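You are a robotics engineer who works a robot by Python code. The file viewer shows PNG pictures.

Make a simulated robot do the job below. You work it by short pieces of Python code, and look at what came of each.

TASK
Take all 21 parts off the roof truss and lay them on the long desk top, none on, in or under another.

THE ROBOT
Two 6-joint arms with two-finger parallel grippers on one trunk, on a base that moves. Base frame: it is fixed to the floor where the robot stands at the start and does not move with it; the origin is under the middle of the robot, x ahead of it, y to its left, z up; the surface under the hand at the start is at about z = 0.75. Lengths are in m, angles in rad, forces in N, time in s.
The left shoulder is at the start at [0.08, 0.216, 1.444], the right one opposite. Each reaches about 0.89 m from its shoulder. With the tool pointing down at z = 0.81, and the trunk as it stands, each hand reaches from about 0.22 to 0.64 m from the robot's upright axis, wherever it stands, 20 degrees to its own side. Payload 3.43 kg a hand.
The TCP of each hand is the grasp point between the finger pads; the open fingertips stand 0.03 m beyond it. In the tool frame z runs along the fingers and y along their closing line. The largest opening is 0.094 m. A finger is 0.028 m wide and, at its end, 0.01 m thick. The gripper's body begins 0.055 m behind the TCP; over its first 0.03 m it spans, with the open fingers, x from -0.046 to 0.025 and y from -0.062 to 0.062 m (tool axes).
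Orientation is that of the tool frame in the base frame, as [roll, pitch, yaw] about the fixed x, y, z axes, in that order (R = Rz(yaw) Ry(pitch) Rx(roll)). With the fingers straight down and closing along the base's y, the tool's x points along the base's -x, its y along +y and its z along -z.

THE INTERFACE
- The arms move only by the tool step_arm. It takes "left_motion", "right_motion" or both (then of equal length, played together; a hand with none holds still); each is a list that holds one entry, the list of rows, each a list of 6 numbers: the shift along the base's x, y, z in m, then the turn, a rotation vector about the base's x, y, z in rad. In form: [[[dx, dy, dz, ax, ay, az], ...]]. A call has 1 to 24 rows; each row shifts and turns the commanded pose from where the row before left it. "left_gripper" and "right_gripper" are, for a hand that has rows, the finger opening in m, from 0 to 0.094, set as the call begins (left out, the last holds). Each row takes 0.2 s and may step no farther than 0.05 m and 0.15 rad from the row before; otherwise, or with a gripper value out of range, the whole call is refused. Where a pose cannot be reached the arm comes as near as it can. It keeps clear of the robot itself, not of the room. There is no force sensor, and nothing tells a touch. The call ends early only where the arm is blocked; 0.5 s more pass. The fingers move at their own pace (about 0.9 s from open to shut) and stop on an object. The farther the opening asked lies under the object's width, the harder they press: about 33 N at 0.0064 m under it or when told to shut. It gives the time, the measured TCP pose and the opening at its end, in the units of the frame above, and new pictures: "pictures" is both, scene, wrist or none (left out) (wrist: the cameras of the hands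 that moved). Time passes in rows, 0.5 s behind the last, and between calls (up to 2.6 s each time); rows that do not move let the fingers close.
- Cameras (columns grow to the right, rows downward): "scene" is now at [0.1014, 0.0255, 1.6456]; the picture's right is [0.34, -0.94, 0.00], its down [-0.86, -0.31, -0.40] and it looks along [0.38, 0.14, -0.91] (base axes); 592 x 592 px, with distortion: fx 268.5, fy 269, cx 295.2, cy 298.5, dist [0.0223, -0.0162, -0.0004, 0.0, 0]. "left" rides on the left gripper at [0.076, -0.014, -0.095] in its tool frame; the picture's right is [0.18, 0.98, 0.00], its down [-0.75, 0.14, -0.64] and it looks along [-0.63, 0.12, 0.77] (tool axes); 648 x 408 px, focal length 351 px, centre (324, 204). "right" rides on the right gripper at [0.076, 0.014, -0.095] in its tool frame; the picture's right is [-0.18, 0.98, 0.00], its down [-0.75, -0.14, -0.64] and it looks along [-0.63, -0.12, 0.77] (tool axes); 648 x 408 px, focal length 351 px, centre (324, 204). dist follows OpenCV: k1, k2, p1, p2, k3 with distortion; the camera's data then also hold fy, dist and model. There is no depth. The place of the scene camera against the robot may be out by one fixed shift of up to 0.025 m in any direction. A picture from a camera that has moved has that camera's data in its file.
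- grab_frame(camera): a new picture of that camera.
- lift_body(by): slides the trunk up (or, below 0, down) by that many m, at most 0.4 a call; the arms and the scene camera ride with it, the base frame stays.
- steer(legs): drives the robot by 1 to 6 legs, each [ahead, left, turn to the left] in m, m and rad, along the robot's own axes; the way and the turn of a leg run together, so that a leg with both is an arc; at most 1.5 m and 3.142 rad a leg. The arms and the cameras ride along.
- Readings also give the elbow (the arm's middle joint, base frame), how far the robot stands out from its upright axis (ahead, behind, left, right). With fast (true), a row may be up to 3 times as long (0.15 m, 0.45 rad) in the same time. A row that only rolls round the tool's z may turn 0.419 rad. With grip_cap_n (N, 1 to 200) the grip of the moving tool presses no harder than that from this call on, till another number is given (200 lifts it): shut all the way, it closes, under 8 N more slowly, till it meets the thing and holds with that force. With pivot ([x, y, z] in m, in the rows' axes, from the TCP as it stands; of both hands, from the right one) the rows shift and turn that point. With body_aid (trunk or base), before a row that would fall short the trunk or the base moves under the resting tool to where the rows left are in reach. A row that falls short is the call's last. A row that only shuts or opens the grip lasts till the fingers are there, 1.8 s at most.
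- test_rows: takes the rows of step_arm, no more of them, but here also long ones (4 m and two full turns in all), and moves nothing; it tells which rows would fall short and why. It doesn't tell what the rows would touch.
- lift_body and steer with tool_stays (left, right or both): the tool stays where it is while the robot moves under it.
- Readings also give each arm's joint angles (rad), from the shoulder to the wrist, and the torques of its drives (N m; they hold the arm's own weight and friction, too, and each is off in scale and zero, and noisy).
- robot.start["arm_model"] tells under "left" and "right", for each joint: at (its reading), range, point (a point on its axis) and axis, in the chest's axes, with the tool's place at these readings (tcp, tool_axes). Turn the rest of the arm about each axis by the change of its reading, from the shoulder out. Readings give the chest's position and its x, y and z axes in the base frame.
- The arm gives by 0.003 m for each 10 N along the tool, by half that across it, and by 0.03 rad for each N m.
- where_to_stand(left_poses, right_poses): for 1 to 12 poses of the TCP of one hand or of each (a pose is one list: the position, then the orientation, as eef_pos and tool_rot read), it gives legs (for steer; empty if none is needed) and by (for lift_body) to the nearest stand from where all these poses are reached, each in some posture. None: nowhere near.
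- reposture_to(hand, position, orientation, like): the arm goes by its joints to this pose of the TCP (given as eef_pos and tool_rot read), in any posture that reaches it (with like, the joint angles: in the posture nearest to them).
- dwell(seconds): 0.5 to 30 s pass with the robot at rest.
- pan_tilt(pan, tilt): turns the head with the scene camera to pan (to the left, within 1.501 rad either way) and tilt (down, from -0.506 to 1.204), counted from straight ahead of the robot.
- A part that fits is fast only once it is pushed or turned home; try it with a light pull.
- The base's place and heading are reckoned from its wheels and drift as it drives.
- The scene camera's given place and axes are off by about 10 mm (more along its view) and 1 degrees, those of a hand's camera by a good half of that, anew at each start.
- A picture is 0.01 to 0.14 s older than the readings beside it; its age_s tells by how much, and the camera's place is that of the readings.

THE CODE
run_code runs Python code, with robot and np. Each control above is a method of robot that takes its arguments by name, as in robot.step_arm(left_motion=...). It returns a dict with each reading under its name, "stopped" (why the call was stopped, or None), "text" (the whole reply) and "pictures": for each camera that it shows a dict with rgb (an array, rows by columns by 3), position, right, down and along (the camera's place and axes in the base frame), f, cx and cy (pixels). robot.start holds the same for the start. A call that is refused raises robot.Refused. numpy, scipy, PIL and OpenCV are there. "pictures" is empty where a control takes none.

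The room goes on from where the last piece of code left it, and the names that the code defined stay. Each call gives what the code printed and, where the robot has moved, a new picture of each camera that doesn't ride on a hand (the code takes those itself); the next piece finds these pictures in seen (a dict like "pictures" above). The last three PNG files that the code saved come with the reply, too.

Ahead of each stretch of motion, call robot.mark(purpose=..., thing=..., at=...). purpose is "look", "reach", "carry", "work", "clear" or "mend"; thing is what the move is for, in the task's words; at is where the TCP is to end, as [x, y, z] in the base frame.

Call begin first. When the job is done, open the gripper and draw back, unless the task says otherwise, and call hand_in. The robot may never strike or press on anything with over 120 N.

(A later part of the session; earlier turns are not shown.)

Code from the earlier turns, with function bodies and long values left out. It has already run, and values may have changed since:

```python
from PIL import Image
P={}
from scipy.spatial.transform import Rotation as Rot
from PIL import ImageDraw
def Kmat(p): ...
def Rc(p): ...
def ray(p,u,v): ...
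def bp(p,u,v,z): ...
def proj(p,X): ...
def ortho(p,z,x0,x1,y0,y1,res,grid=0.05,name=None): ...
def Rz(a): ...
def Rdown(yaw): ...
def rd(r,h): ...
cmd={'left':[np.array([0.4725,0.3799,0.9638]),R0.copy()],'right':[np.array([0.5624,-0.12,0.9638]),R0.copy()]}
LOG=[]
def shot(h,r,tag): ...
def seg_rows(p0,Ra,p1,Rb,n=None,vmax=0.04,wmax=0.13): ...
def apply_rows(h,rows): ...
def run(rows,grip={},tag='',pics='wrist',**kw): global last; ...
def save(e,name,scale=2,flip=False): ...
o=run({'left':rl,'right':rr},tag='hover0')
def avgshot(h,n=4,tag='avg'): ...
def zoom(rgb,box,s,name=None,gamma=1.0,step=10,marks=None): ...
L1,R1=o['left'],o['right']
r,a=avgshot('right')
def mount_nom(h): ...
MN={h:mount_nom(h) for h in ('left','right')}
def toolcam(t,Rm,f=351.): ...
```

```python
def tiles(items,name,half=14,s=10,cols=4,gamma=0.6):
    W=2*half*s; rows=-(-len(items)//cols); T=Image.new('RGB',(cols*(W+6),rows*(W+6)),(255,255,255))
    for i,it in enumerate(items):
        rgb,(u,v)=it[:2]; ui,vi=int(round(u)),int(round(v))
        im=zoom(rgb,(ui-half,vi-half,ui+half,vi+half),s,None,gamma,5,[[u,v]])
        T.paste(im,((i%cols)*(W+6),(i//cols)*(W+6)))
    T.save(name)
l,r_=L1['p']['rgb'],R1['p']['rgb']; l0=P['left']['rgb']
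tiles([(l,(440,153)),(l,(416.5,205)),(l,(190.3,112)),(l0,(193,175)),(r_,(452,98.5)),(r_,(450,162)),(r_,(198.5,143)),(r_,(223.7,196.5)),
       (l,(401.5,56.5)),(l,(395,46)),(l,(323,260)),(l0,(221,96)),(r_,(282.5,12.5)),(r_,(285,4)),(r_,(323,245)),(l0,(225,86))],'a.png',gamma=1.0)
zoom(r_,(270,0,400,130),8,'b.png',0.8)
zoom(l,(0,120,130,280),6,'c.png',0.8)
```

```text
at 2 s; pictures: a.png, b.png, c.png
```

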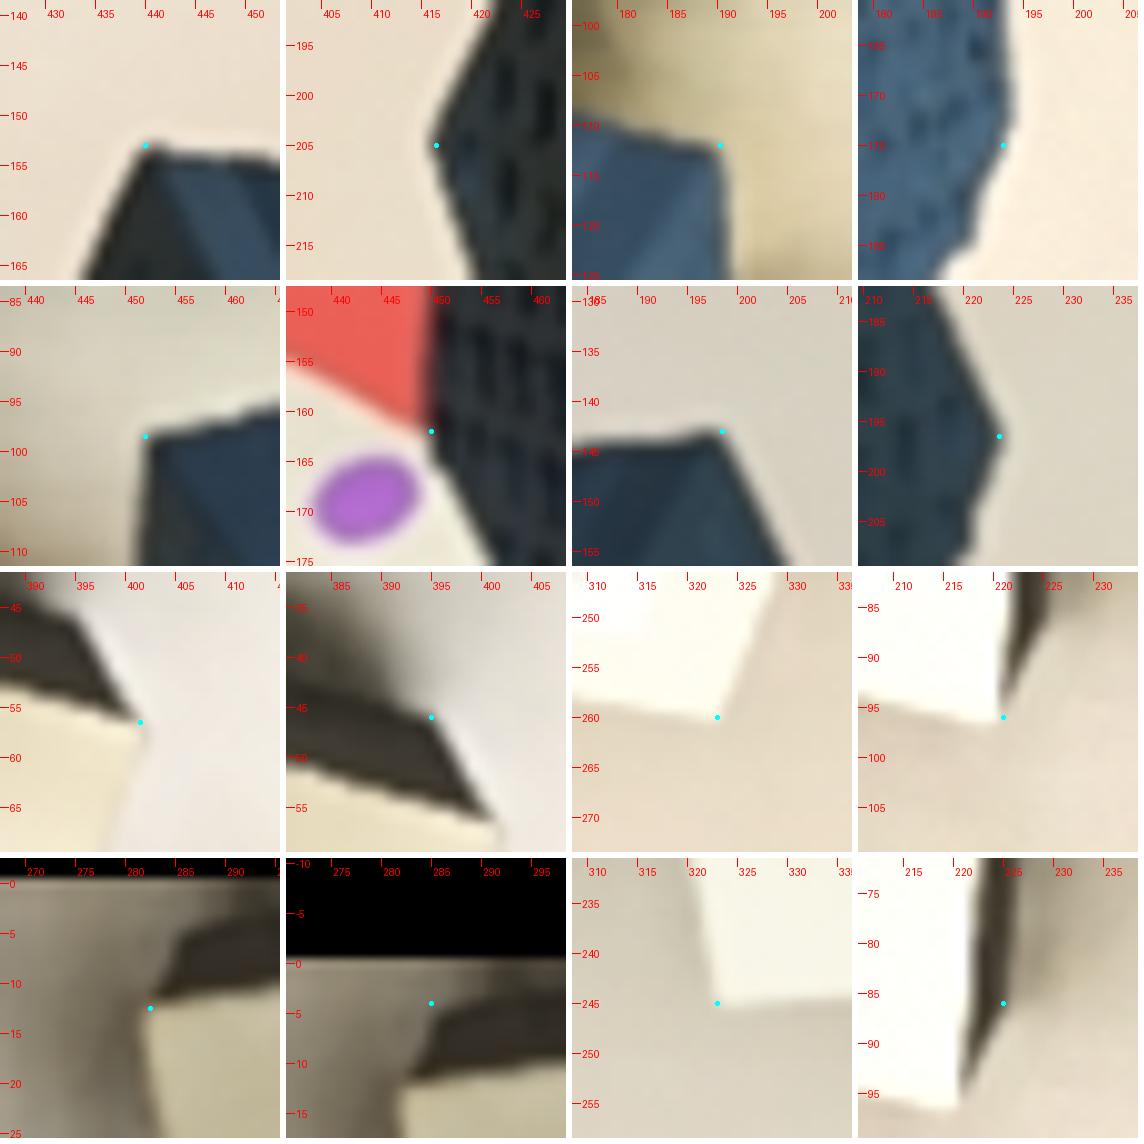

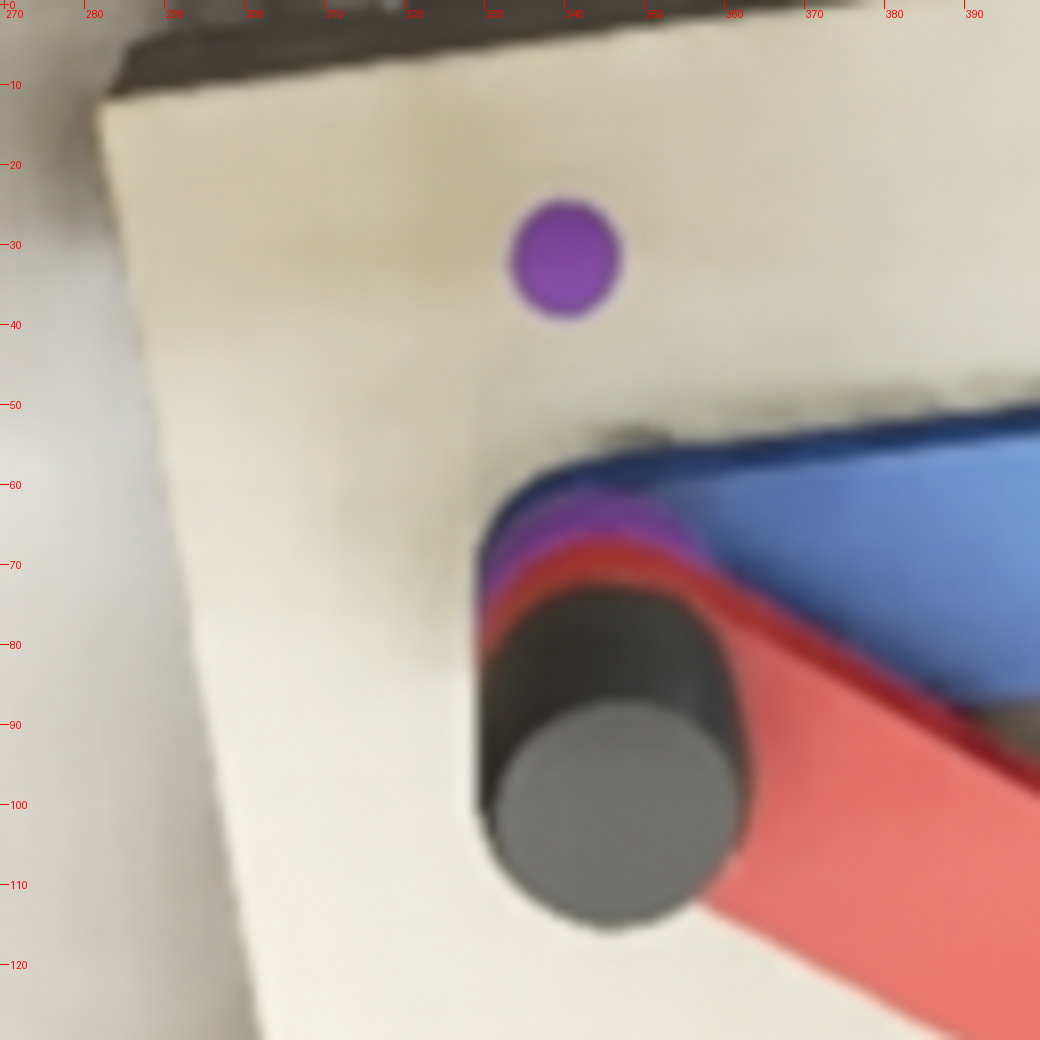

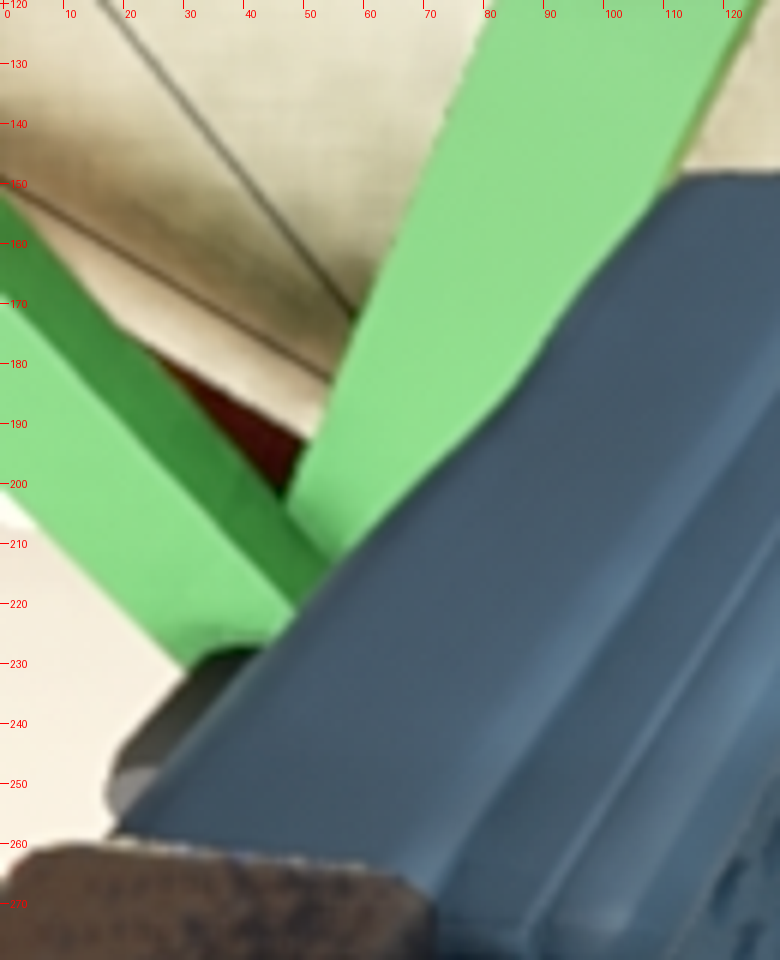

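```python
from scipy.optimize import least_squares
L0,R0e=LOG[0],LOG[1]
PAR=dict(bx=(0.375,.05),by=(0.115,.05),psi=(-0.05,.2),zb=(0.762,.02),tb=(0.012,.005),Lh=(0.2,.05),u0=(-0.035,.02),u1=(0.15,.05),a=(0.17,.05),b=(0.057,.02),hh=(0.12,.03),t=(0.007,.005),hc=(0.018,.01),rc=(0.009,.003),rb=(0.01,.003),
 fz=(0.03,.0005),fw=(0.014,.0005),fo=(0.047,.0004),du=(-0.022,.01),ev=(0.5,.05))
for h in 'lr':
    for k in 'xyz': PAR[h+'t'+k]=(0,.004); PAR[h+'r'+k]=(0,.007)
names=list(PAR); x0=np.array([PAR[k][0] for k in names]); sg=np.array([PAR[k][1] for k in names])
def mount(q,h):
    t,Rm=MN[h]; c=h[0]
    return t+np.array([q[c+'t'+k] for k in 'xyz']), Rot.from_rotvec([q[c+'r'+k] for k in 'xyz']).as_matrix()@Rm
def epose(e):
    pos=0.5*(e['pos']+e['cpos']) if np.linalg.norm(e['pos']-e['cpos'])<0.003 else e['pos']
    R=Rot.from_matrix([e['R'],e['cR']]).mean().as_matrix() if np.linalg.norm(Rot.from_matrix(e['R']@e['cR'].T).as_rotvec())<0.004 else e['R']
    return pos,R
def cam(e,q=None):
    q=q or Q; t,Rm=mount(q,e['h'])
    if 'ep' not in e: e['ep']=epose(e)
    pos,R=e['ep']
    c=toolcam(pos+R@t,R@Rm); c['rgb']=e['p']['rgb']; return c
def W(q,u,v,z): 
    c,s=np.cos(q['psi']),np.sin(q['psi']); return np.array([q['bx']+c*u-s*v,q['by']+s*u+c*v,q['zb']+z])
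NL=dict(A=2,B=4,C=5,D=3,E=3,F=5,G=3)
def J(q,n,z=0):
    u,v=dict(A=(0,q['a']),B=(0,q['b']),C=(0,-q['b']),D=(0,-q['a']),E=(q['hh']*q['ev'],q['a']*(1-q['ev'])),F=(q['hh'],0),G=(q['hh']*q['ev'],-q['a']*(1-q['ev'])))[n]
    return W(q,u,v,z)
def captop(q,n): return J(q,n,NL[n]*q['t']+q['hc'])
OBS=[ # point obs
 (L1,lambda q:W(q,q['u0'],q['Lh'],0),(401.7,56.6)),(L1,lambda q:W(q,q['u0'],q['Lh'],-q['tb']),(395,46)),(L1,lambda q:W(q,q['u1'],q['Lh'],0),(323,260.3)),
 (L0,lambda q:W(q,q['u1'],q['Lh'],0),(220.5,96.7)),(L0,lambda q:W(q,q['u1'],q['Lh'],-q['tb']),(225,86.3)),
 (R1,lambda q:W(q,q['u0'],-q['Lh'],0),(282,12.2)),(R1,lambda q:W(q,q['u0'],-q['Lh'],-q['tb']),(285.5,4.8)),(R1,lambda q:W(q,q['u1'],-q['Lh'],0),(323,245.3)),
 (L1,lambda q:captop(q,'A'),(338,126.7)),(L1,lambda q:captop(q,'B'),(107.3,89.2)),(R1,lambda q:captop(q,'D'),(346.6,101.3)),(R1,lambda q:captop(q,'C'),(601.5,88.7)),
 (L1,lambda q:W(q,q['du'],q['b'],0),(145,13)),(R1,lambda q:W(q,q['du'],-q['a'],0),(340,31.7)),(R1,lambda q:W(q,q['du'],-q['b'],0),(540.4,5.8)),
]
FOBS=[('left',(1,1),(440,153)),('left',(-1,1),(416,204.6)),('left',(1,-1),(190.3,112)),('left',(-1,-1),(193.8,173)),('right',(1,1),(452,98.5)),('right',(-1,1),(449.5,162.5)),('right',(1,-1),(198.5,143)),('right',(-1,-1),(223.9,196.5))]
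# circle obs: (view, centre fn, radius key, pixels)
COBS=[(L1,lambda q:J(q,'A',2*q['t']),'rc',[(337,99),(326,104),(346,102)]),(L1,lambda q:J(q,'A',0),'rb',[(340,88.6),(347,94)]),(L1,lambda q:J(q,'A',q['t']),'rb',[(337,92.7)]),
 (R1,lambda q:J(q,'D',3*q['t']),'rc',[(345,72),(335,75.5),(356,76)]),(R1,lambda q:J(q,'D',2*q['t']),'rb',[(345,66.3)]),(R1,lambda q:J(q,'D',0),'rb',[(345,56.5),(335,60.5)]),
 (R1,lambda q:J(q,'C',5*q['t']),'rc',[(585,56.3),(560,78),(570,63)]),(R1,lambda q:J(q,'C',4*q['t']),'rb',[(577,49.7),(551.5,72),(561,57)]),(R1,lambda q:J(q,'C',q['t']),'rb',[(552,35.3),(540,40)]),
 (L1,lambda q:J(q,'B',4*q['t']),'rc',[(118,57.3),(142,82),(134,66)]),(L1,lambda q:J(q,'B',3*q['t']),'rb',[(125,52.3),(147,74),(140,59.5)]),(L1,lambda q:J(q,'B',2*q['t']),'rb',[(131,46.8)])]
LOBS=[] # line obs: (view, fn->(p0,p1), pixels)
def barline(q,n0,n1,z,side):
    p0,p1=J(q,n0,z),J(q,n1,z); d=(p1-p0)/np.linalg.norm(p1-p0); nn=np.array([-d[1],d[0],0])*side*q['rb']; return p0+nn,p1+nn
LOBS+=[(L1,lambda q:barline(q,'A','F',2*q['t'],1),[(290,143.6),(322,132),(203,174.7)]),(R1,lambda q:barline(q,'D','F',3*q['t'],-1),[(358,113),(387,129.3),(448,161.5)]),
 (L1,lambda q:barline(q,'B','F',4*q['t'],-1),[(92,96),(78,129),(50,195)]),(R1,lambda q:barline(q,'C','F',5*q['t'],1),[(603.7,106),(606.3,129)]),
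 (L1,lambda q:barline(q,'A','D',q['t'],1),[(70,57.8),(98,65),(170,83),(229,96)]),(R1,lambda q:barline(q,'A','D',q['t'],1),[(480,76.7),(610,61.8),(639,58.5),(395,87.5)])]
def resid(x):
    q=dict(zip(names,x)); res=[]; cc={}
    def C(e):
        if id(e) not in cc: cc[id(e)]=cam(e,q)
        return cc[id(e)]
    for e,fn,uv in OBS: res+=list((proj(C(e),fn(q))[0]-uv)/0.7)
    for h,(sx,sy),uv in FOBS: res+=list((proj(toolcam(*mount(q,h)),[sx*q['fw'],sy*q['fo'],q['fz']])[0]-uv)/0.7)
    for e,fn,rk,uvs in COBS:
        c=fn(q)
        for uv in uvs: res.append((np.linalg.norm(bp(C(e),*uv,c[2])-c)-q[rk])/0.0005)
    for e,fn,uvs in LOBS:
        a,b=proj(C(e),np.array(fn(q))); d=(b-a)/np.linalg.norm(b-a)
        for uv in uvs: w=np.array(uv)-a; res.append((d[0]*w[1]-d[1]*w[0])/0.7)
    res.append((q['zb']-q['tb']-0.75)/0.005)
    return np.r_[res,(x-x0)/sg]
def fit(show=True):
    global Q,sol
    sol=least_squares(resid,x0,x_scale=sg,loss='soft_l1'); Q=dict(zip(names,sol.x))
    sd=np.sqrt(np.diag(np.linalg.inv(sol.jac.T@sol.jac)))
    if show:
        print(' '.join('%s=%.4f(%.1f)'%(k,Q[k],s*1e3) for k,s in zip(names,sd))); print(sol.fun.round(1))
        for n in 'ABCDEFG': print(n,captop(Q,n).round(4))
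fit()
```

```text
bx=0.3692(1.1) by=0.1247(0.3) psi=-0.0710(1.5) zb=0.7709(1.9) tb=0.0211(1.2) Lh=0.1941(0.5) u0=-0.0351(0.4) u1=0.1440(0.7) a=0.1646(0.3) b=0.0544(0.5) hh=0.1183(1.0) t=0.0082(0.2) hc=0.0170(0.5) rc=0.0086(0.2) rb=0.0088(0.1) fz=0.0299(0.5) fw=0.0135(0.2) fo=0.0475(0.7) du=-0.0219(0.3) ev=0.5000(50.0) ltx=-0.0005(1.2) lrx=-0.0082(4.4) lty=0.0021(0.8) lry=0.0089(5.2) ltz=0.0064(1.8) lrz=0.0006(2.4) rtx=-0.0050(1.1) rrx=-0.0014(4.1) rty=-0.0015(0.7) rry=0.0057(5.3) rtz=0.0064(1.8) rrz=0.0045(2.2)
[ 0.1  0.2  0.7  0.  -0.2 -0.1 -0.7 -0.4  0.3  0.6  0.4  0.4  0.2 -0.5
 -0.5 -0.  -0.6  0.1 -0.7 -0.1  0.2  0.4 -1.2  0.2  0.8  0.4 -0.2  0.5
 13.  -0.7 -0.4 -0.6 -0.1 -0.   0.2  0.3  0.2  0.4  0.3 -0.1 -0.2 -0.7
 -0.2  0.   0.1  0.5 -0.2 -0.7 -0.  -0.5 -0.6  0.3  0.1  0.4 -0.2  0.1
  0.3 -0.9 -0.1 -0.4  0.1  0.6 -0.8 -0.   1.   0.2  0.5  0.6 -0.2 -0.
 -0.8 -0.1  0.6  0.4  0.9 -0.2 -0.5  0.5 -0.1 -0.7 -0.3  0.4  0.3  0.1
  0.4 -0.4 -1.7 -0.4 -0.1 -0.1 -0.1 -1.6 -0.  -0.1  0.2 -0.1  0.4  1.8
 -0.1 -0.  -0.1 -0.1 -0.1 -0.1  0.2 -0.1 -0.1 -0.4 -0.2 -1.1  1.2  0.
  0.  -0.1 -1.2  0.5  1.3  1.6  0.1 -1.3 -0.2 -0.4  0.8  1.6  0.6]
A [0.3809 0.2889 0.8043]
B [0.3731 0.179  0.8207]
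C [0.3653 0.0704 0.8289]
D [ 0.3575 -0.0395  0.8125]
E [0.4341 0.2026 0.8125]
F [0.4872 0.1163 0.8289]
G [0.4224 0.0384 0.8125]
at 2 s; pictures: none, as the robot has not moved
```

```python
OBS[-1]=(R1,lambda q:W(q,q['du'],-q['b'],0),(529.5,7)); fit(False)
tl=captop(Q,'A')+[0,0,0.03-0.010]; tr=captop(Q,'D')+[0,0,0.03-0.010]
print(tl,tr)
def poly_rows(h,pts,Rs=None,ns=None):
    rows=[]; p,R=cmd[h]
    for i,pt in enumerate(pts):
        Rn=R if Rs is None else Rs[i]
        rows+=seg_rows(p,R,np.array(pt),Rn,n=None if ns is None else ns[i]); p,R=np.array(pt),Rn
    return rows
def descend_rows(h,tgt,R=None,n=6):
    p0,Ra=cmd[h]; R=Ra if R is None else R; dv=Rot.from_matrix(R@Ra.T).as_rotvec()
    s=np.linspace(0,1,n+1); sm=lambda x:(lambda y:y*y*(3-2*y))(np.clip(x,0,1))
    sx=sm(s/0.65); sz=sm(s); d=tgt-p0
    return [list(np.r_[d[:2]*(sx[i+1]-sx[i]),d[2]*(sz[i+1]-sz[i]),dv*(sx[i+1]-sx[i])]) for i in range(n)]
robot.mark(purpose='reach',thing='end knobs of the roof truss',at=list(map(float,tl)))
o=run({'left':descend_rows('left',tl),'right':descend_rows('right',tr)},grip={'left':0.042,'right':0.042},tag='pre AD')
L2,R2=o['left'],o['right']
def circ(c,r,n=24): 
    a=np.linspace(0,2*np.pi,n+1); return np.asarray(c)+np.stack([r*np.cos(a),r*np.sin(a),0*a],1)
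def model_marks(e,caps='ABCDEFG',fingers=True):
    c=cam(e); ms=[]
    def add(X):
        if (((X-c['position'])@c['along'])>0.02).all(): ms.append(proj(c,X))
    for n in caps:
        add(circ(captop(Q,n),Q['rc'])); add(circ(J(Q,n,NL[n]*Q['t']),Q['rc']))
    add(np.array([W(Q,u,v,0) for u,v in [(Q['u0'],Q['Lh']),(Q['u1'],Q['Lh'])]]));add(np.array([W(Q,u,v,0) for u,v in [(Q['u0'],-Q['Lh']),(Q['u1'],-Q['Lh'])]]))
    if fingers:
        tc=toolcam(*mount(Q,e['h'])); fo=Q['fo']-0.047+e['w']/2
        for s in (1,-1): ms.append(proj(tc,[[Q['fw'],s*fo,Q['fz']],[-Q['fw'],s*fo,Q['fz']]]))
    return ms
zoom(L2['p']['rgb'],(0,0,648,408),2,'l.png',0.8,50,model_marks(L2))
zoom(R2['p']['rgb'],(0,0,648,408),2,'r.png',0.8,50,model_marks(R2))
```

```text
[0.38088203 0.28892195 0.82433133] [ 0.35748642 -0.03952545  0.83253581]
left pre AD t 3.7 pos [0.3819 0.2879 0.8236] err mm [ 1.  -1.  -0.7] rot err [-0.002  0.001  0.   ] w 0.0425 tq [-0.86, 7.0, -0.32, 5.5, 0.19, 0.17, -0.01]
right pre AD t 3.7 pos [ 0.3588 -0.0404  0.8317] err mm [ 1.3 -0.9 -0.8] rot err [-0.002 -0.001 -0.001] w 0.0416 tq [-1.05, 8.63, -0.78, 9.96, -0.16, -0.11, -0.13]
at 4 s; pictures: scene, l.png, r.png
```

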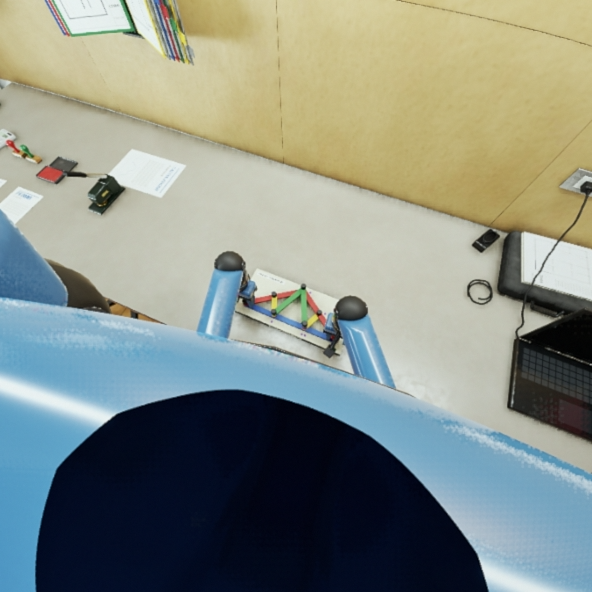

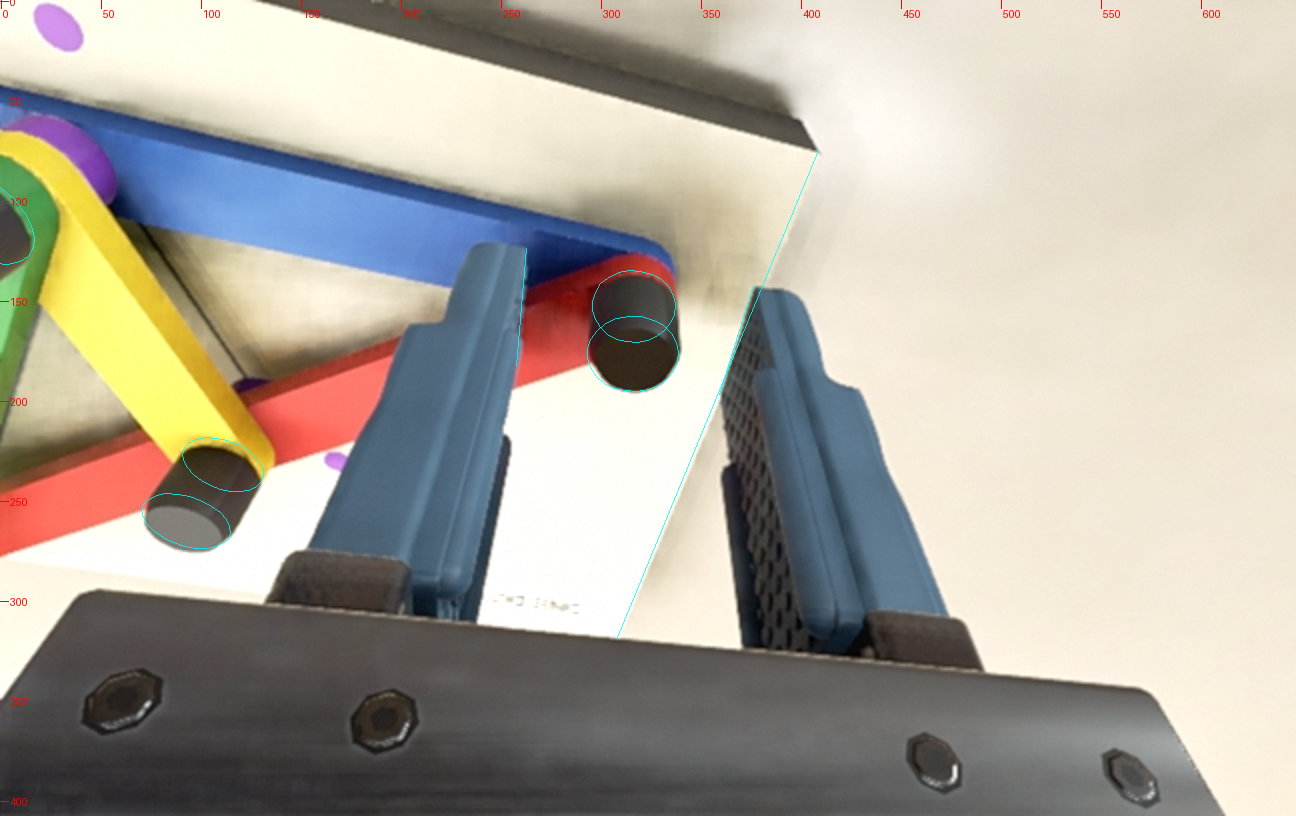

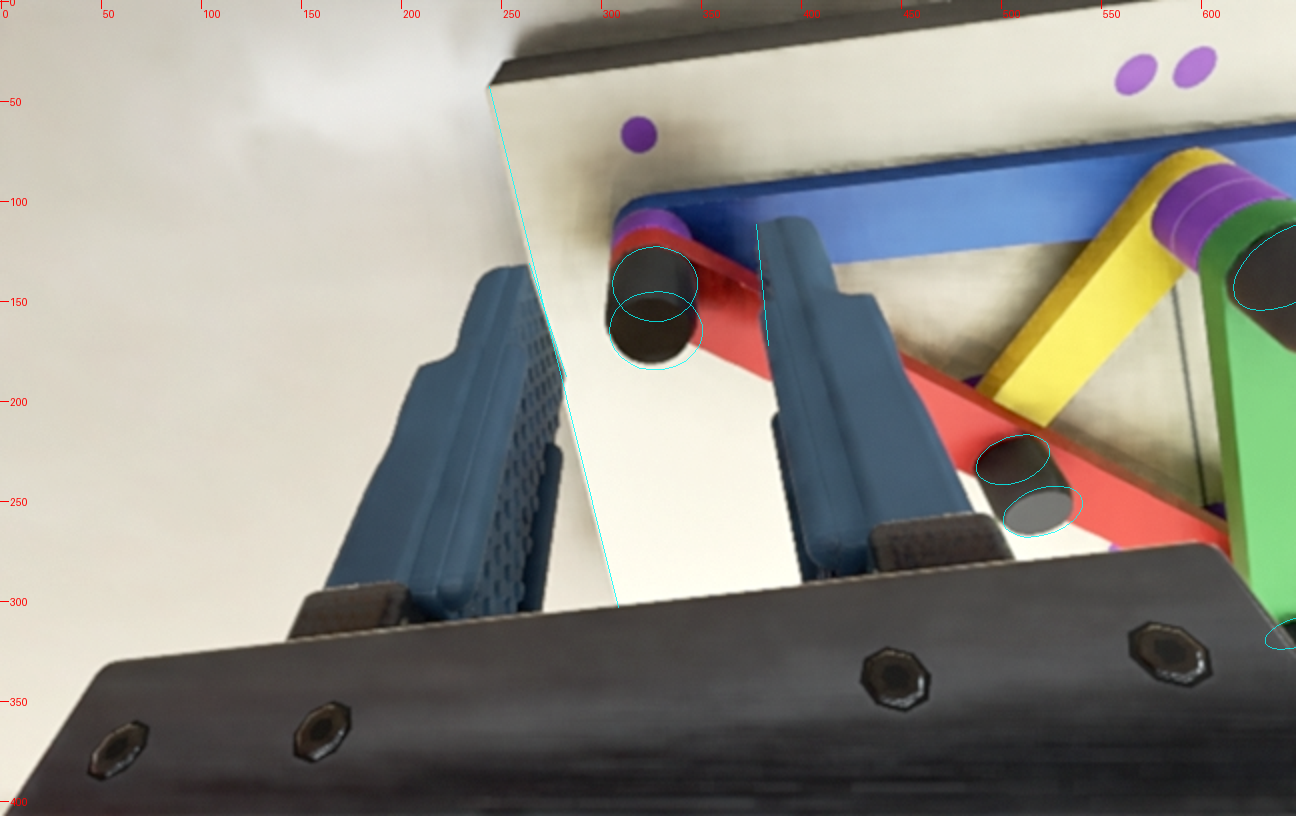

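```python
def dotc(e,uv,half=16):
    a=e['p']['rgb'].astype(float); u,v=int(uv[0]),int(uv[1]); y0=max(0,v-half); x0_=max(0,u-half)
    s=a[y0:v+half+1,x0_:u+half+1]; m=(s[...,2]+s[...,0])/2-s[...,1]; m=np.clip((m-10)/(0.7*m.max()-10),0,1)
    yy,xx=np.mgrid[:m.shape[0],:m.shape[1]]; return np.array([(m*xx).sum()/m.sum()+x0_,(m*yy).sum()/m.sum()+y0])
print(dotc(L2,(29,13)),dotc(R2,(319,67)),dotc(R2,(567,37),12),dotc(L1,(145,13)),dotc(R1,(340,32)))
l,r_=L2['p']['rgb'],R2['p']['rgb']
tiles([(l,(409,75.5)),(l,(400,59.5)),(r_,(243.5,42.8)),(r_,(251.5,30)),(l,(263,123.5)),(l,(377.5,143.5)),(r_,(378.5,109.5)),(r_,(263.5,131.5))],'a.png',gamma=1)
tiles([(l,(93.5,263)),(l,(316.5,178)),(r_,(519,255)),(r_,(325,164))],'b.png',half=45,s=6,cols=2,gamma=0.5)
```

```text
[28.71387932 13.22981287] [319.00613817  66.77541033] [567.51734443  36.85000998] [145.03869093  13.11730899] [340.24025001  32.00774844]
at 4 s; pictures: a.png, b.png
```

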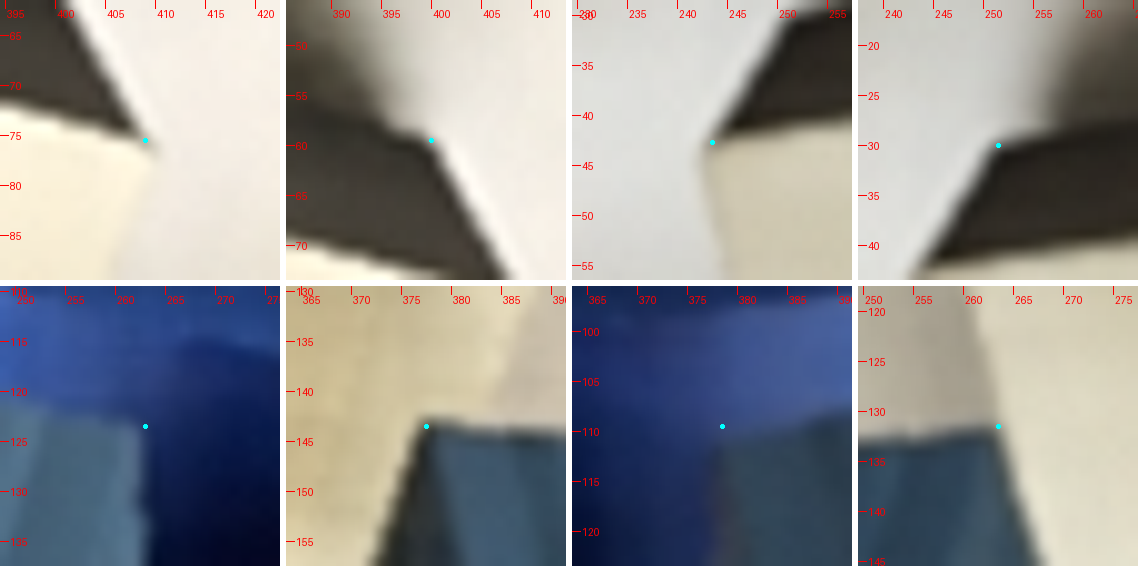

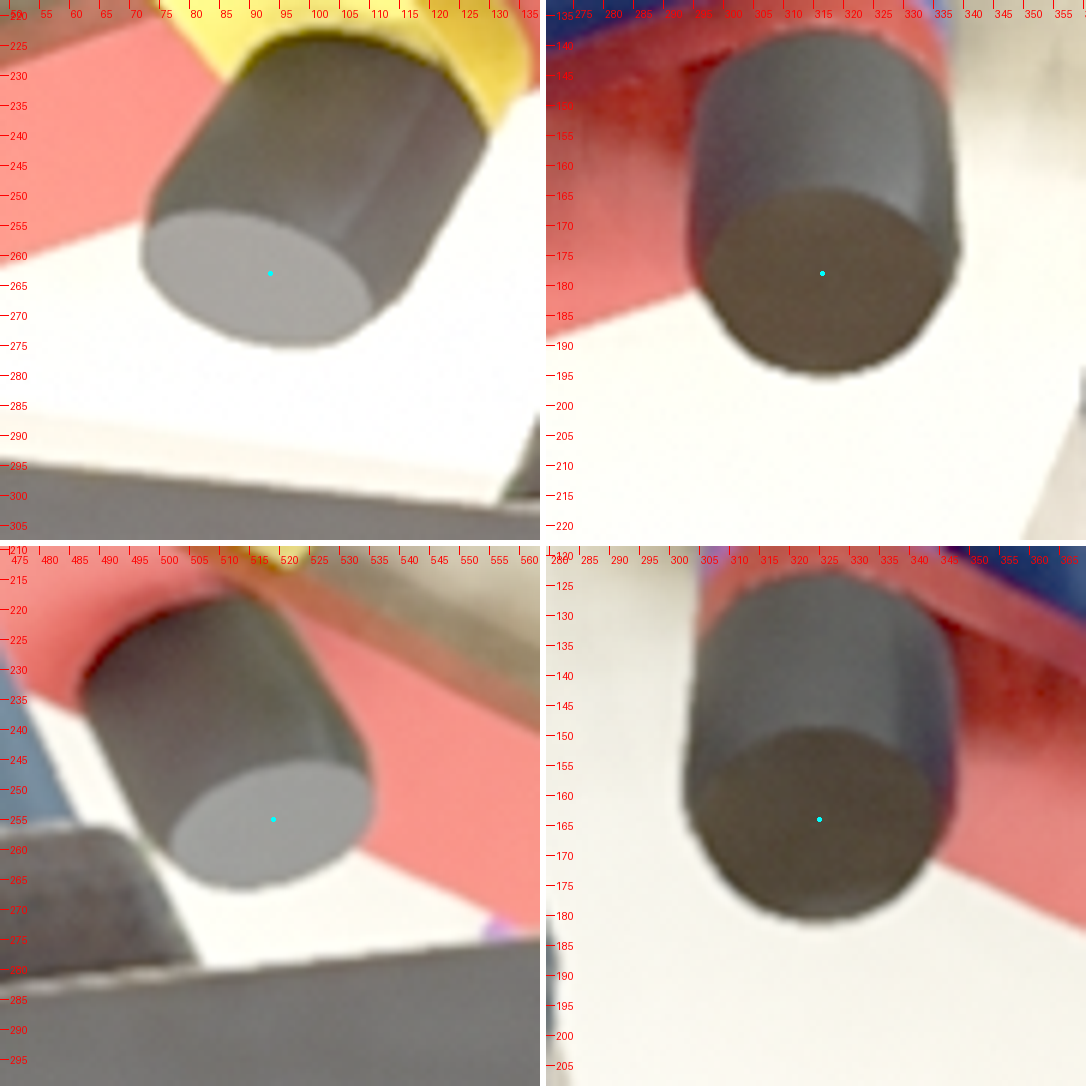

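```python
OBS+=[(L2,lambda q:W(q,q['u0'],q['Lh'],0),(409.7,75.8)),(L2,lambda q:W(q,q['u0'],q['Lh'],-q['tb']),(400,59.5)),(L2,lambda q:W(q,q['du'],q['b'],0),(28.7,13.2)),
 (L2,lambda q:captop(q,'E'),(91.3,263.9)),(L2,lambda q:captop(q,'A'),(316.8,179.6)),
 (R2,lambda q:W(q,q['u0'],-q['Lh'],0),(242.6,42.8)),(R2,lambda q:W(q,q['u0'],-q['Lh'],-q['tb']),(251.3,29.8)),(R2,lambda q:W(q,q['du'],-q['a'],0),(319,66.8)),(R2,lambda q:W(q,q['du'],-q['b'],0),(567.5,36.85)),
 (R2,lambda q:captop(q,'G'),(518.9,256)),(R2,lambda q:captop(q,'D'),(324.7,165.2))]
COBS+=[(L2,lambda q:J(q,'A',2*q['t']),'rc',[(317,137.2),(303,141.5),(331,142)]),(L2,lambda q:J(q,'E',3*q['t']),'rc',[(103,222.6),(120,227.7)]),(R2,lambda q:J(q,'D',3*q['t']),'rc',[(326,122.8)]),(R2,lambda q:J(q,'G',3*q['t']),'rc',[(510,217.3),(495,222.5)])]
fit()
```

```text
bx=0.3687(1.2) by=0.1245(0.2) psi=-0.0730(1.0) zb=0.7720(2.0) tb=0.0207(0.7) Lh=0.1944(0.4) u0=-0.0348(0.3) u1=0.1443(0.6) a=0.1650(0.3) b=0.0553(0.5) hh=0.1195(0.7) t=0.0082(0.1) hc=0.0169(0.4) rc=0.0085(0.2) rb=0.0086(0.1) fz=0.0299(0.5) fw=0.0135(0.2) fo=0.0476(0.7) du=-0.0217(0.2) ev=0.4987(3.3) ltx=-0.0000(1.2) lrx=-0.0095(2.5) lty=0.0020(0.5) lry=0.0037(2.6) ltz=0.0073(1.9) lrz=0.0021(1.8) rtx=-0.0047(1.2) rrx=0.0050(2.8) rty=-0.0004(0.6) rry=0.0066(2.7) rtz=0.0056(1.9) rrz=0.0069(2.0)
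[ 1.   0.5  1.7  0.1 -0.3  0.2 -1.9 -0.7 -0.9  0.3  0.   0.5  0.1 -0.3
 -0.7  0.1 -0.1  0.4 -1.2  0.7 -1.  -0.2 -2.4  0.5  0.4  0.3 -0.5  0.6
 28.  -1.9 -0.4  0.3  0.2 -0.5  3.7  1.1  0.7 -1.  -0.7 -0.9  0.2  0.1
 -0.  -0.3  0.8  0.6 40.5 -3.5  0.9  1.6  0.7  0.3  0.7 -0.5  0.7  0.3
 -0.9  0.8 -0.4  1.2 -0.8 -0.1 -0.9 -0.7  0.7 -0.5  0.9 -0.2  0.1 -0.2
 -0.  -0.6 -0.9  0.3 -0.  -0.1  0.2 -0.1  0.1 -1.3  0.2 -0.7 -0.1  0.8
 -1.2 -0.2  1.1  0.1  1.   1.1  0.5  0.2 -0.4  0.4  0.7 -0.7 -0.6 -0.3
 -1.9 -2.1  0.2  1.4  0.8  0.7  1.   0.3 -0.3  0.4 -0.7 -1.1 -0.8 -0.3
 -0.3 -0.3  0.1 -0.7 -2.  -0.7 -0.5 -0.1 -0.1 -2.3  0.2 -0.1  0.2 -0.1
  0.5  1.7 -0.1  0.  -0.1 -0.1 -0.1 -0.   0.2 -0.1 -0.2 -0.5 -0.2 -1.
  1.5  0.  -0.  -0.  -1.4  0.5  0.5  1.8  0.3 -1.2  0.7 -0.1  0.9  1.4
  1. ]
A [0.3808 0.289  0.8053]
B [0.3728 0.1796 0.8217]
C [0.3647 0.0693 0.8299]
D [ 0.3567 -0.0401  0.8135]
E [0.4342 0.2026 0.8135]
F [0.4879 0.1157 0.8299]
G [0.4221 0.0376 0.8135]
at 4 s; pictures: none, as the robot has not moved
```

```python
for i,o_ in enumerate(OBS):
    if o_[2]==(529.5,7): OBS[i]=(o_[0],o_[1],(551.5,4.5))
    if o_[2]==(567.5,36.85): OBS[i]=(o_[0],o_[1],tuple(dotc(R2,(596.5,33),12)))
fit(False)
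tl=captop(Q,'A')+[-0.0008,0.0004,0.03-0.0125]; tr=captop(Q,'D')+[-0.0008,0.0004,0.03-0.0125]
print(tl,tr)
Z=[0.]*6
robot.mark(purpose='reach',thing='end knobs of the roof truss',at=list(map(float,tl)))
o=run({'left':[list(np.r_[tl-cmd['left'][0],0,0,0]),Z,Z],'right':[list(np.r_[tr-cmd['right'][0],0,0,0]),Z,Z]},grip={'left':0.0,'right':0.0},tag='close AD')
L3,R3=o['left'],o['right']
robot.mark(purpose='work',thing='left end knob: pull it off',at=list(map(float,tl+[0,0,0.012])))
o=run({'left':[[0,0,0.003,0,0,0]]*4},tag='pull A')
L4=o['left']
zoom(L3['p']['rgb'],(0,0,648,408),2,'a.png',0.8,50,model_marks(L3))
zoom(L4['p']['rgb'],(0,0,648,408),2,'l.png',0.8,50,model_marks(L4))
```

```text
[0.38032601 0.28946528 0.82240514] [ 0.35633798 -0.03976057  0.83040299]
left close AD t 4.6 pos [0.3813 0.2898 0.8227] err mm [1.  0.3 0.3] rot err [-0.002  0.001  0.   ] w 0.0171 tq [-0.84, 7.02, -0.66, 4.7, 0.0, 0.19, 0.06]
right close AD t 4.6 pos [ 0.3571 -0.04    0.8325] err mm [ 0.8 -0.2  2.1] rot err [-0.    -0.001 -0.001] w 0.0171 tq [-0.93, 7.3, -0.66, 8.79, -0.51, -0.45, -0.01]
left pull A t 5.7 pos [0.3807 0.2895 0.8358] err mm [0.4 0.  1.4] rot err [-0.002  0.001  0.   ] w 0.0171 tq [-0.95, 7.91, -0.23, 4.59, 0.18, 0.11, -0.03]
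at 6 s; pictures: scene, a.png, l.png
```

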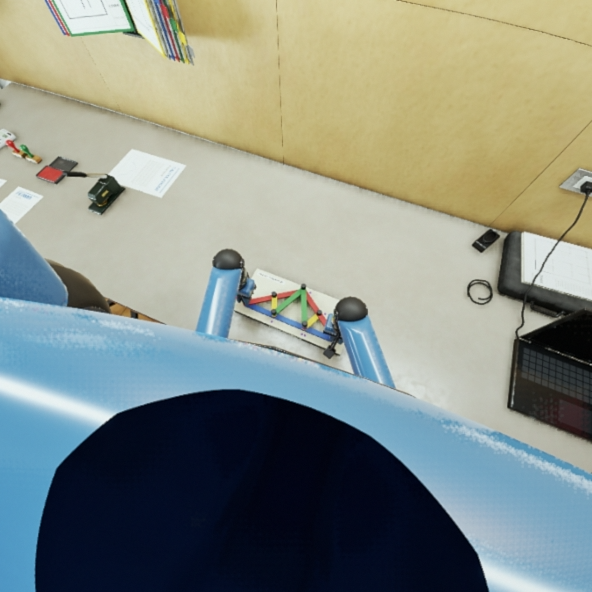

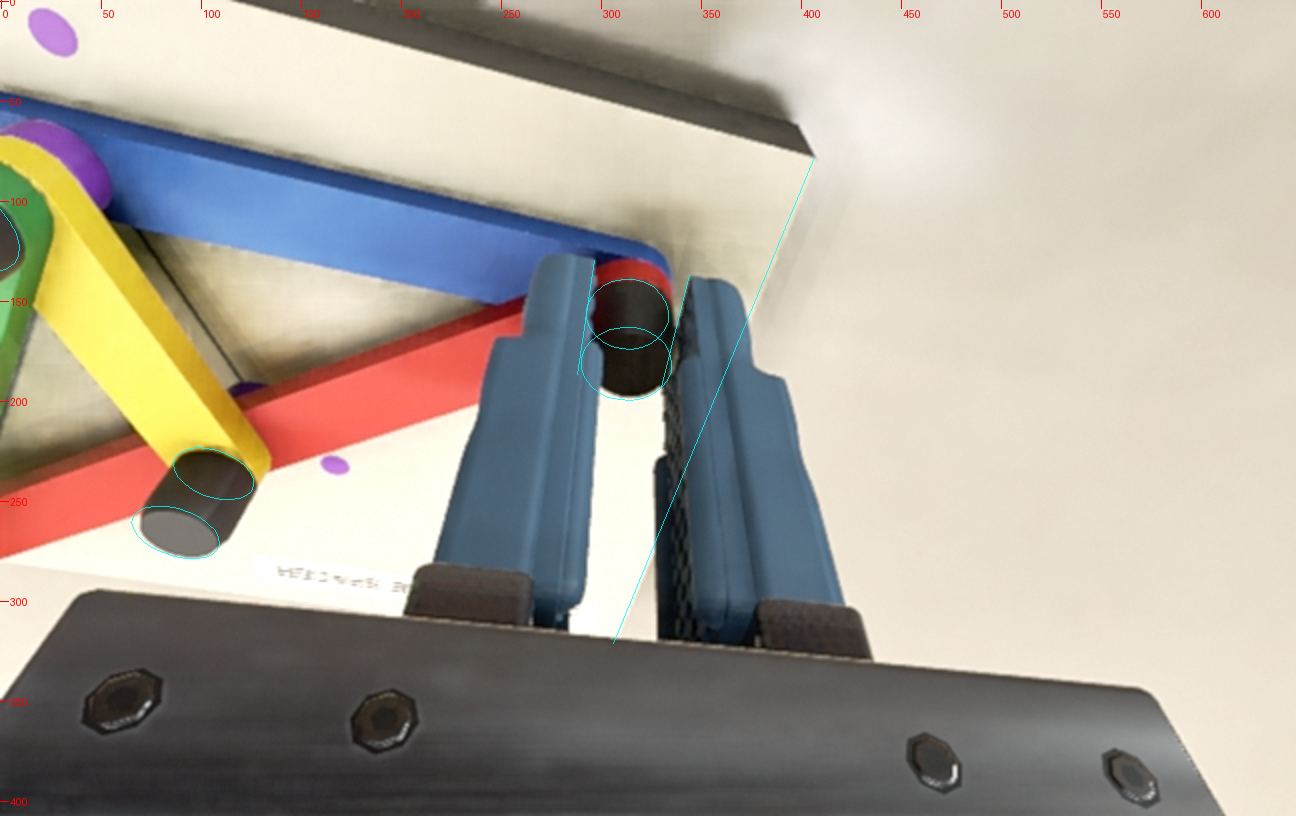

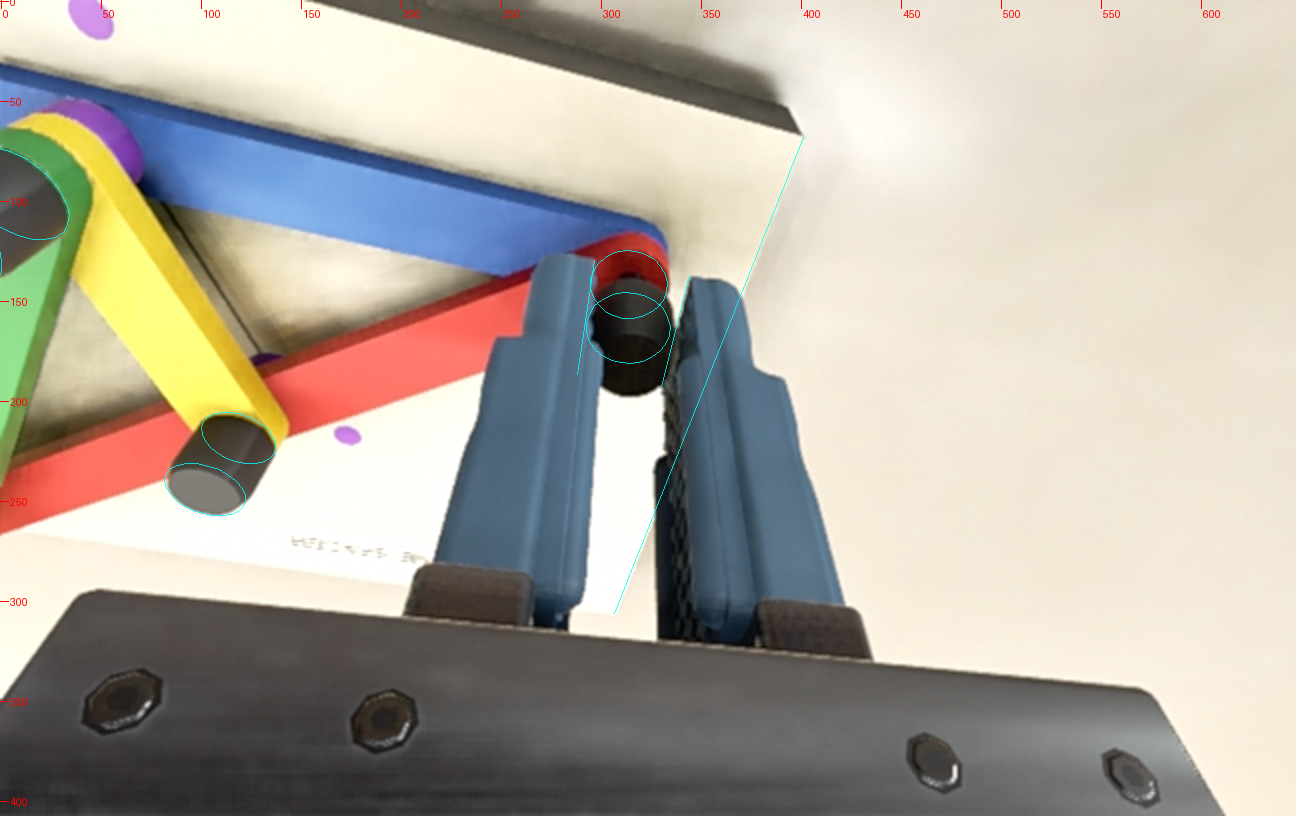

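```python
robot.mark(purpose='work',thing='end knobs: pull them off',at=list(map(float,cmd['left'][0]+[0,0,0.033])))
o=run({'left':[[0,0,d,0,0,0] for d in (0.003,0.004,0.005,0.006,0.006,0.005,0.004)],'right':[[0,0,d,0,0,0] for d in (0.003,0.004,0.006,0.008,0.009,0.009,0.006)]},tag='pull AD')
L5,R5=o['left'],o['right']
zoom(L5['p']['rgb'],(200,40,450,240),4,'l.png',0.6,20)
zoom(R5['p']['rgb'],(200,20,450,220),4,'r.png',0.6,20)
```

```text
left pull AD t 7.6 pos [0.3799 0.2892 0.8683] err mm [-0.4 -0.3  0.9] rot err [-0.002  0.001  0.   ] w 0.0171 tq [-0.55, 7.17, -0.35, 5.32, 0.18, 0.08, 0.01]
right pull AD t 7.6 pos [ 0.3571 -0.04    0.8751] err mm [ 0.8 -0.2 -0.3] rot err [-0.002  0.001 -0.001] w 0.0171 tq [-1.15, 9.09, -0.65, 8.7, -0.22, -0.05, 0.02]
at 8 s; pictures: scene, l.png, r.png
```

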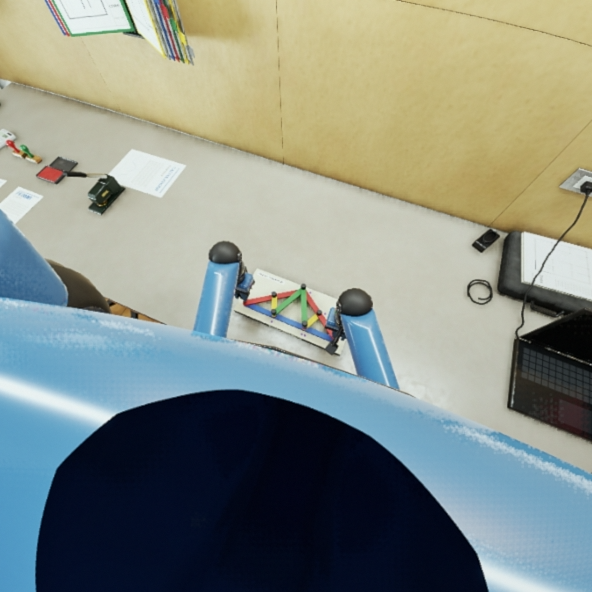

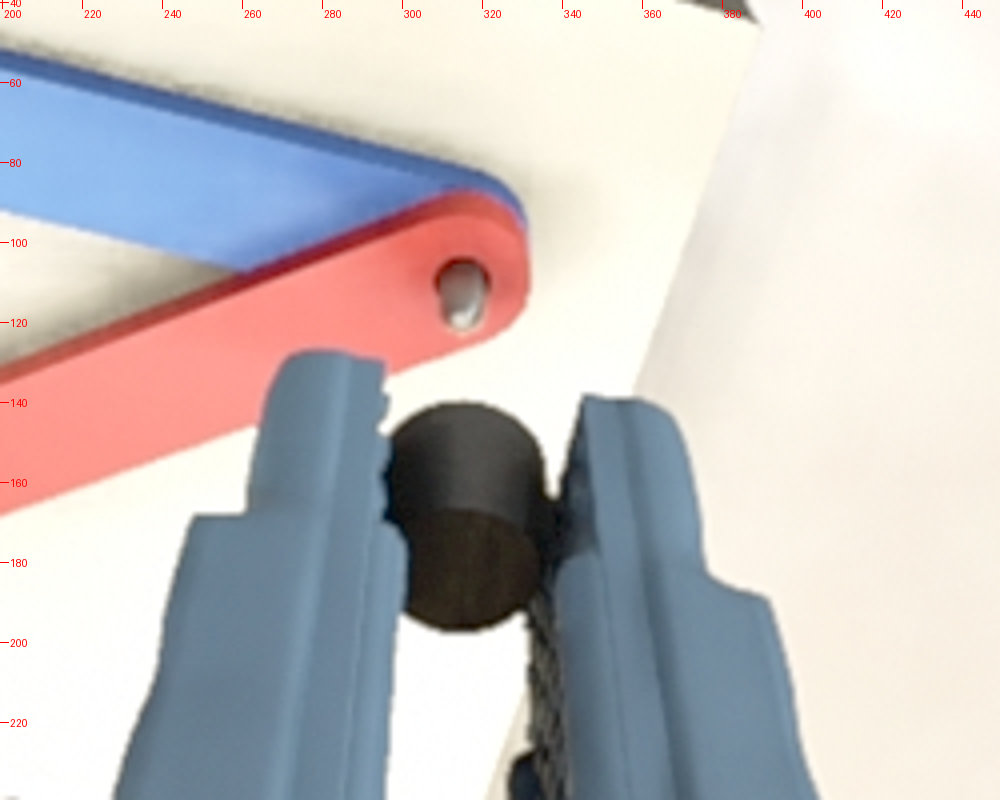

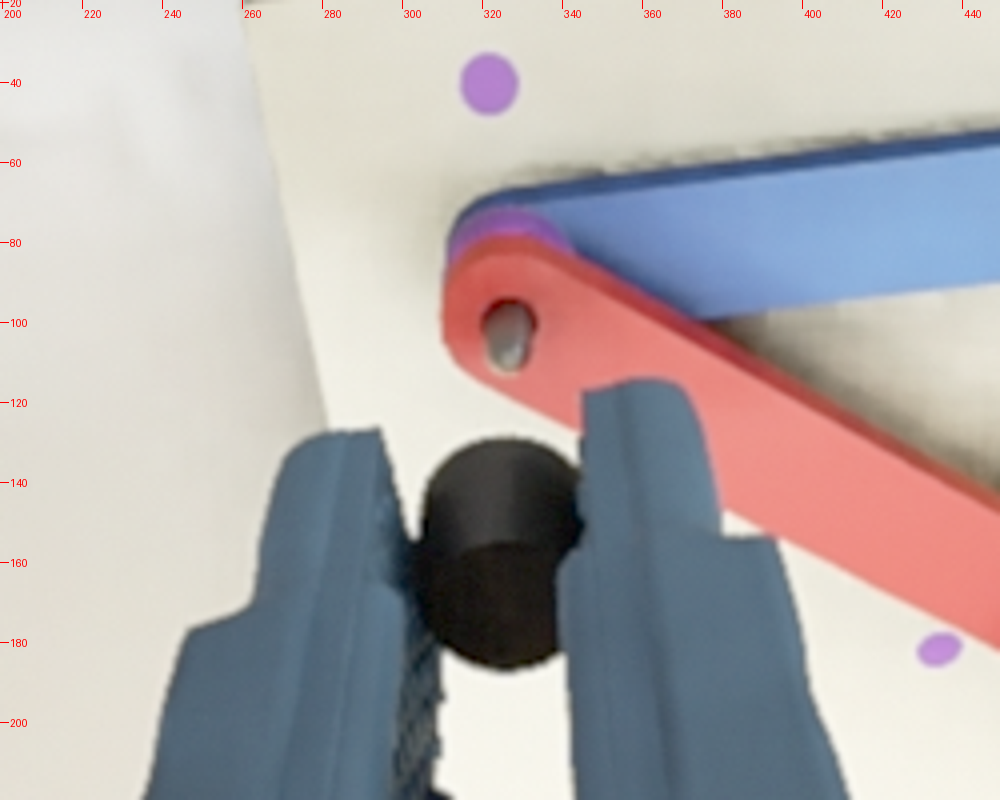

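```python
l,r_=L5['p']['rgb'],R5['p']['rgb']
tiles([(l,(295.5,129.5)),(l,(345.2,138)),(r_,(345,117)),(r_,(294.7,126.3)),(l,(315.5,120)),(r_,(326.5,110))],'a.png',gamma=0.7)
# finger profile from the first picture
tc=toolcam(*mount(Q,'left'))
for uv in [(190.3,112),(172,109),(160,114),(136,146),(113,149),(84,186),(20,258)]:
    d=ray(tc,*uv); X=tc['position']+d*(0.0135-tc['position'][0])/d[0]; print(uv,(X*1e3).round(1))
for e,uv,n in ((L5,(315.5,119),'A'),(R5,(326.5,109),'D')):
    c=cam(e); d=ray(c,*uv); j=J(Q,n); s=((j-c['position'])[:2]@d[:2])/(d[:2]@d[:2]); X=c['position']+s*d; print(n,X,X[2]-Q['zb']-NL[n]*Q['t'])
r=robot.grab_frame(camera='scene'); ortho(r['pictures']['scene'],0.75,0.1,0.9,-0.6,0.9,0.001,0.1,'o1.png')
```

```text
(190.3, 112) [ 13.5 -47.4  30.4]
(172, 109) [ 13.5 -53.7  30.4]
(160, 114) [ 13.5 -56.2  25.5]
(136, 146) [ 13.5 -56.    4.2]
(113, 149) [ 13.5 -61.1   1. ]
(84, 186) [ 13.5 -60.5 -16.6]
(20, 258) [ 13.5 -60.9 -40.4]
A [0.38105775 0.2895023  0.79714657] 0.00939755477655346
D [ 0.35718479 -0.03992014  0.80478574] 0.009038875940934825
at 8 s; pictures: a.png, o1.png
```

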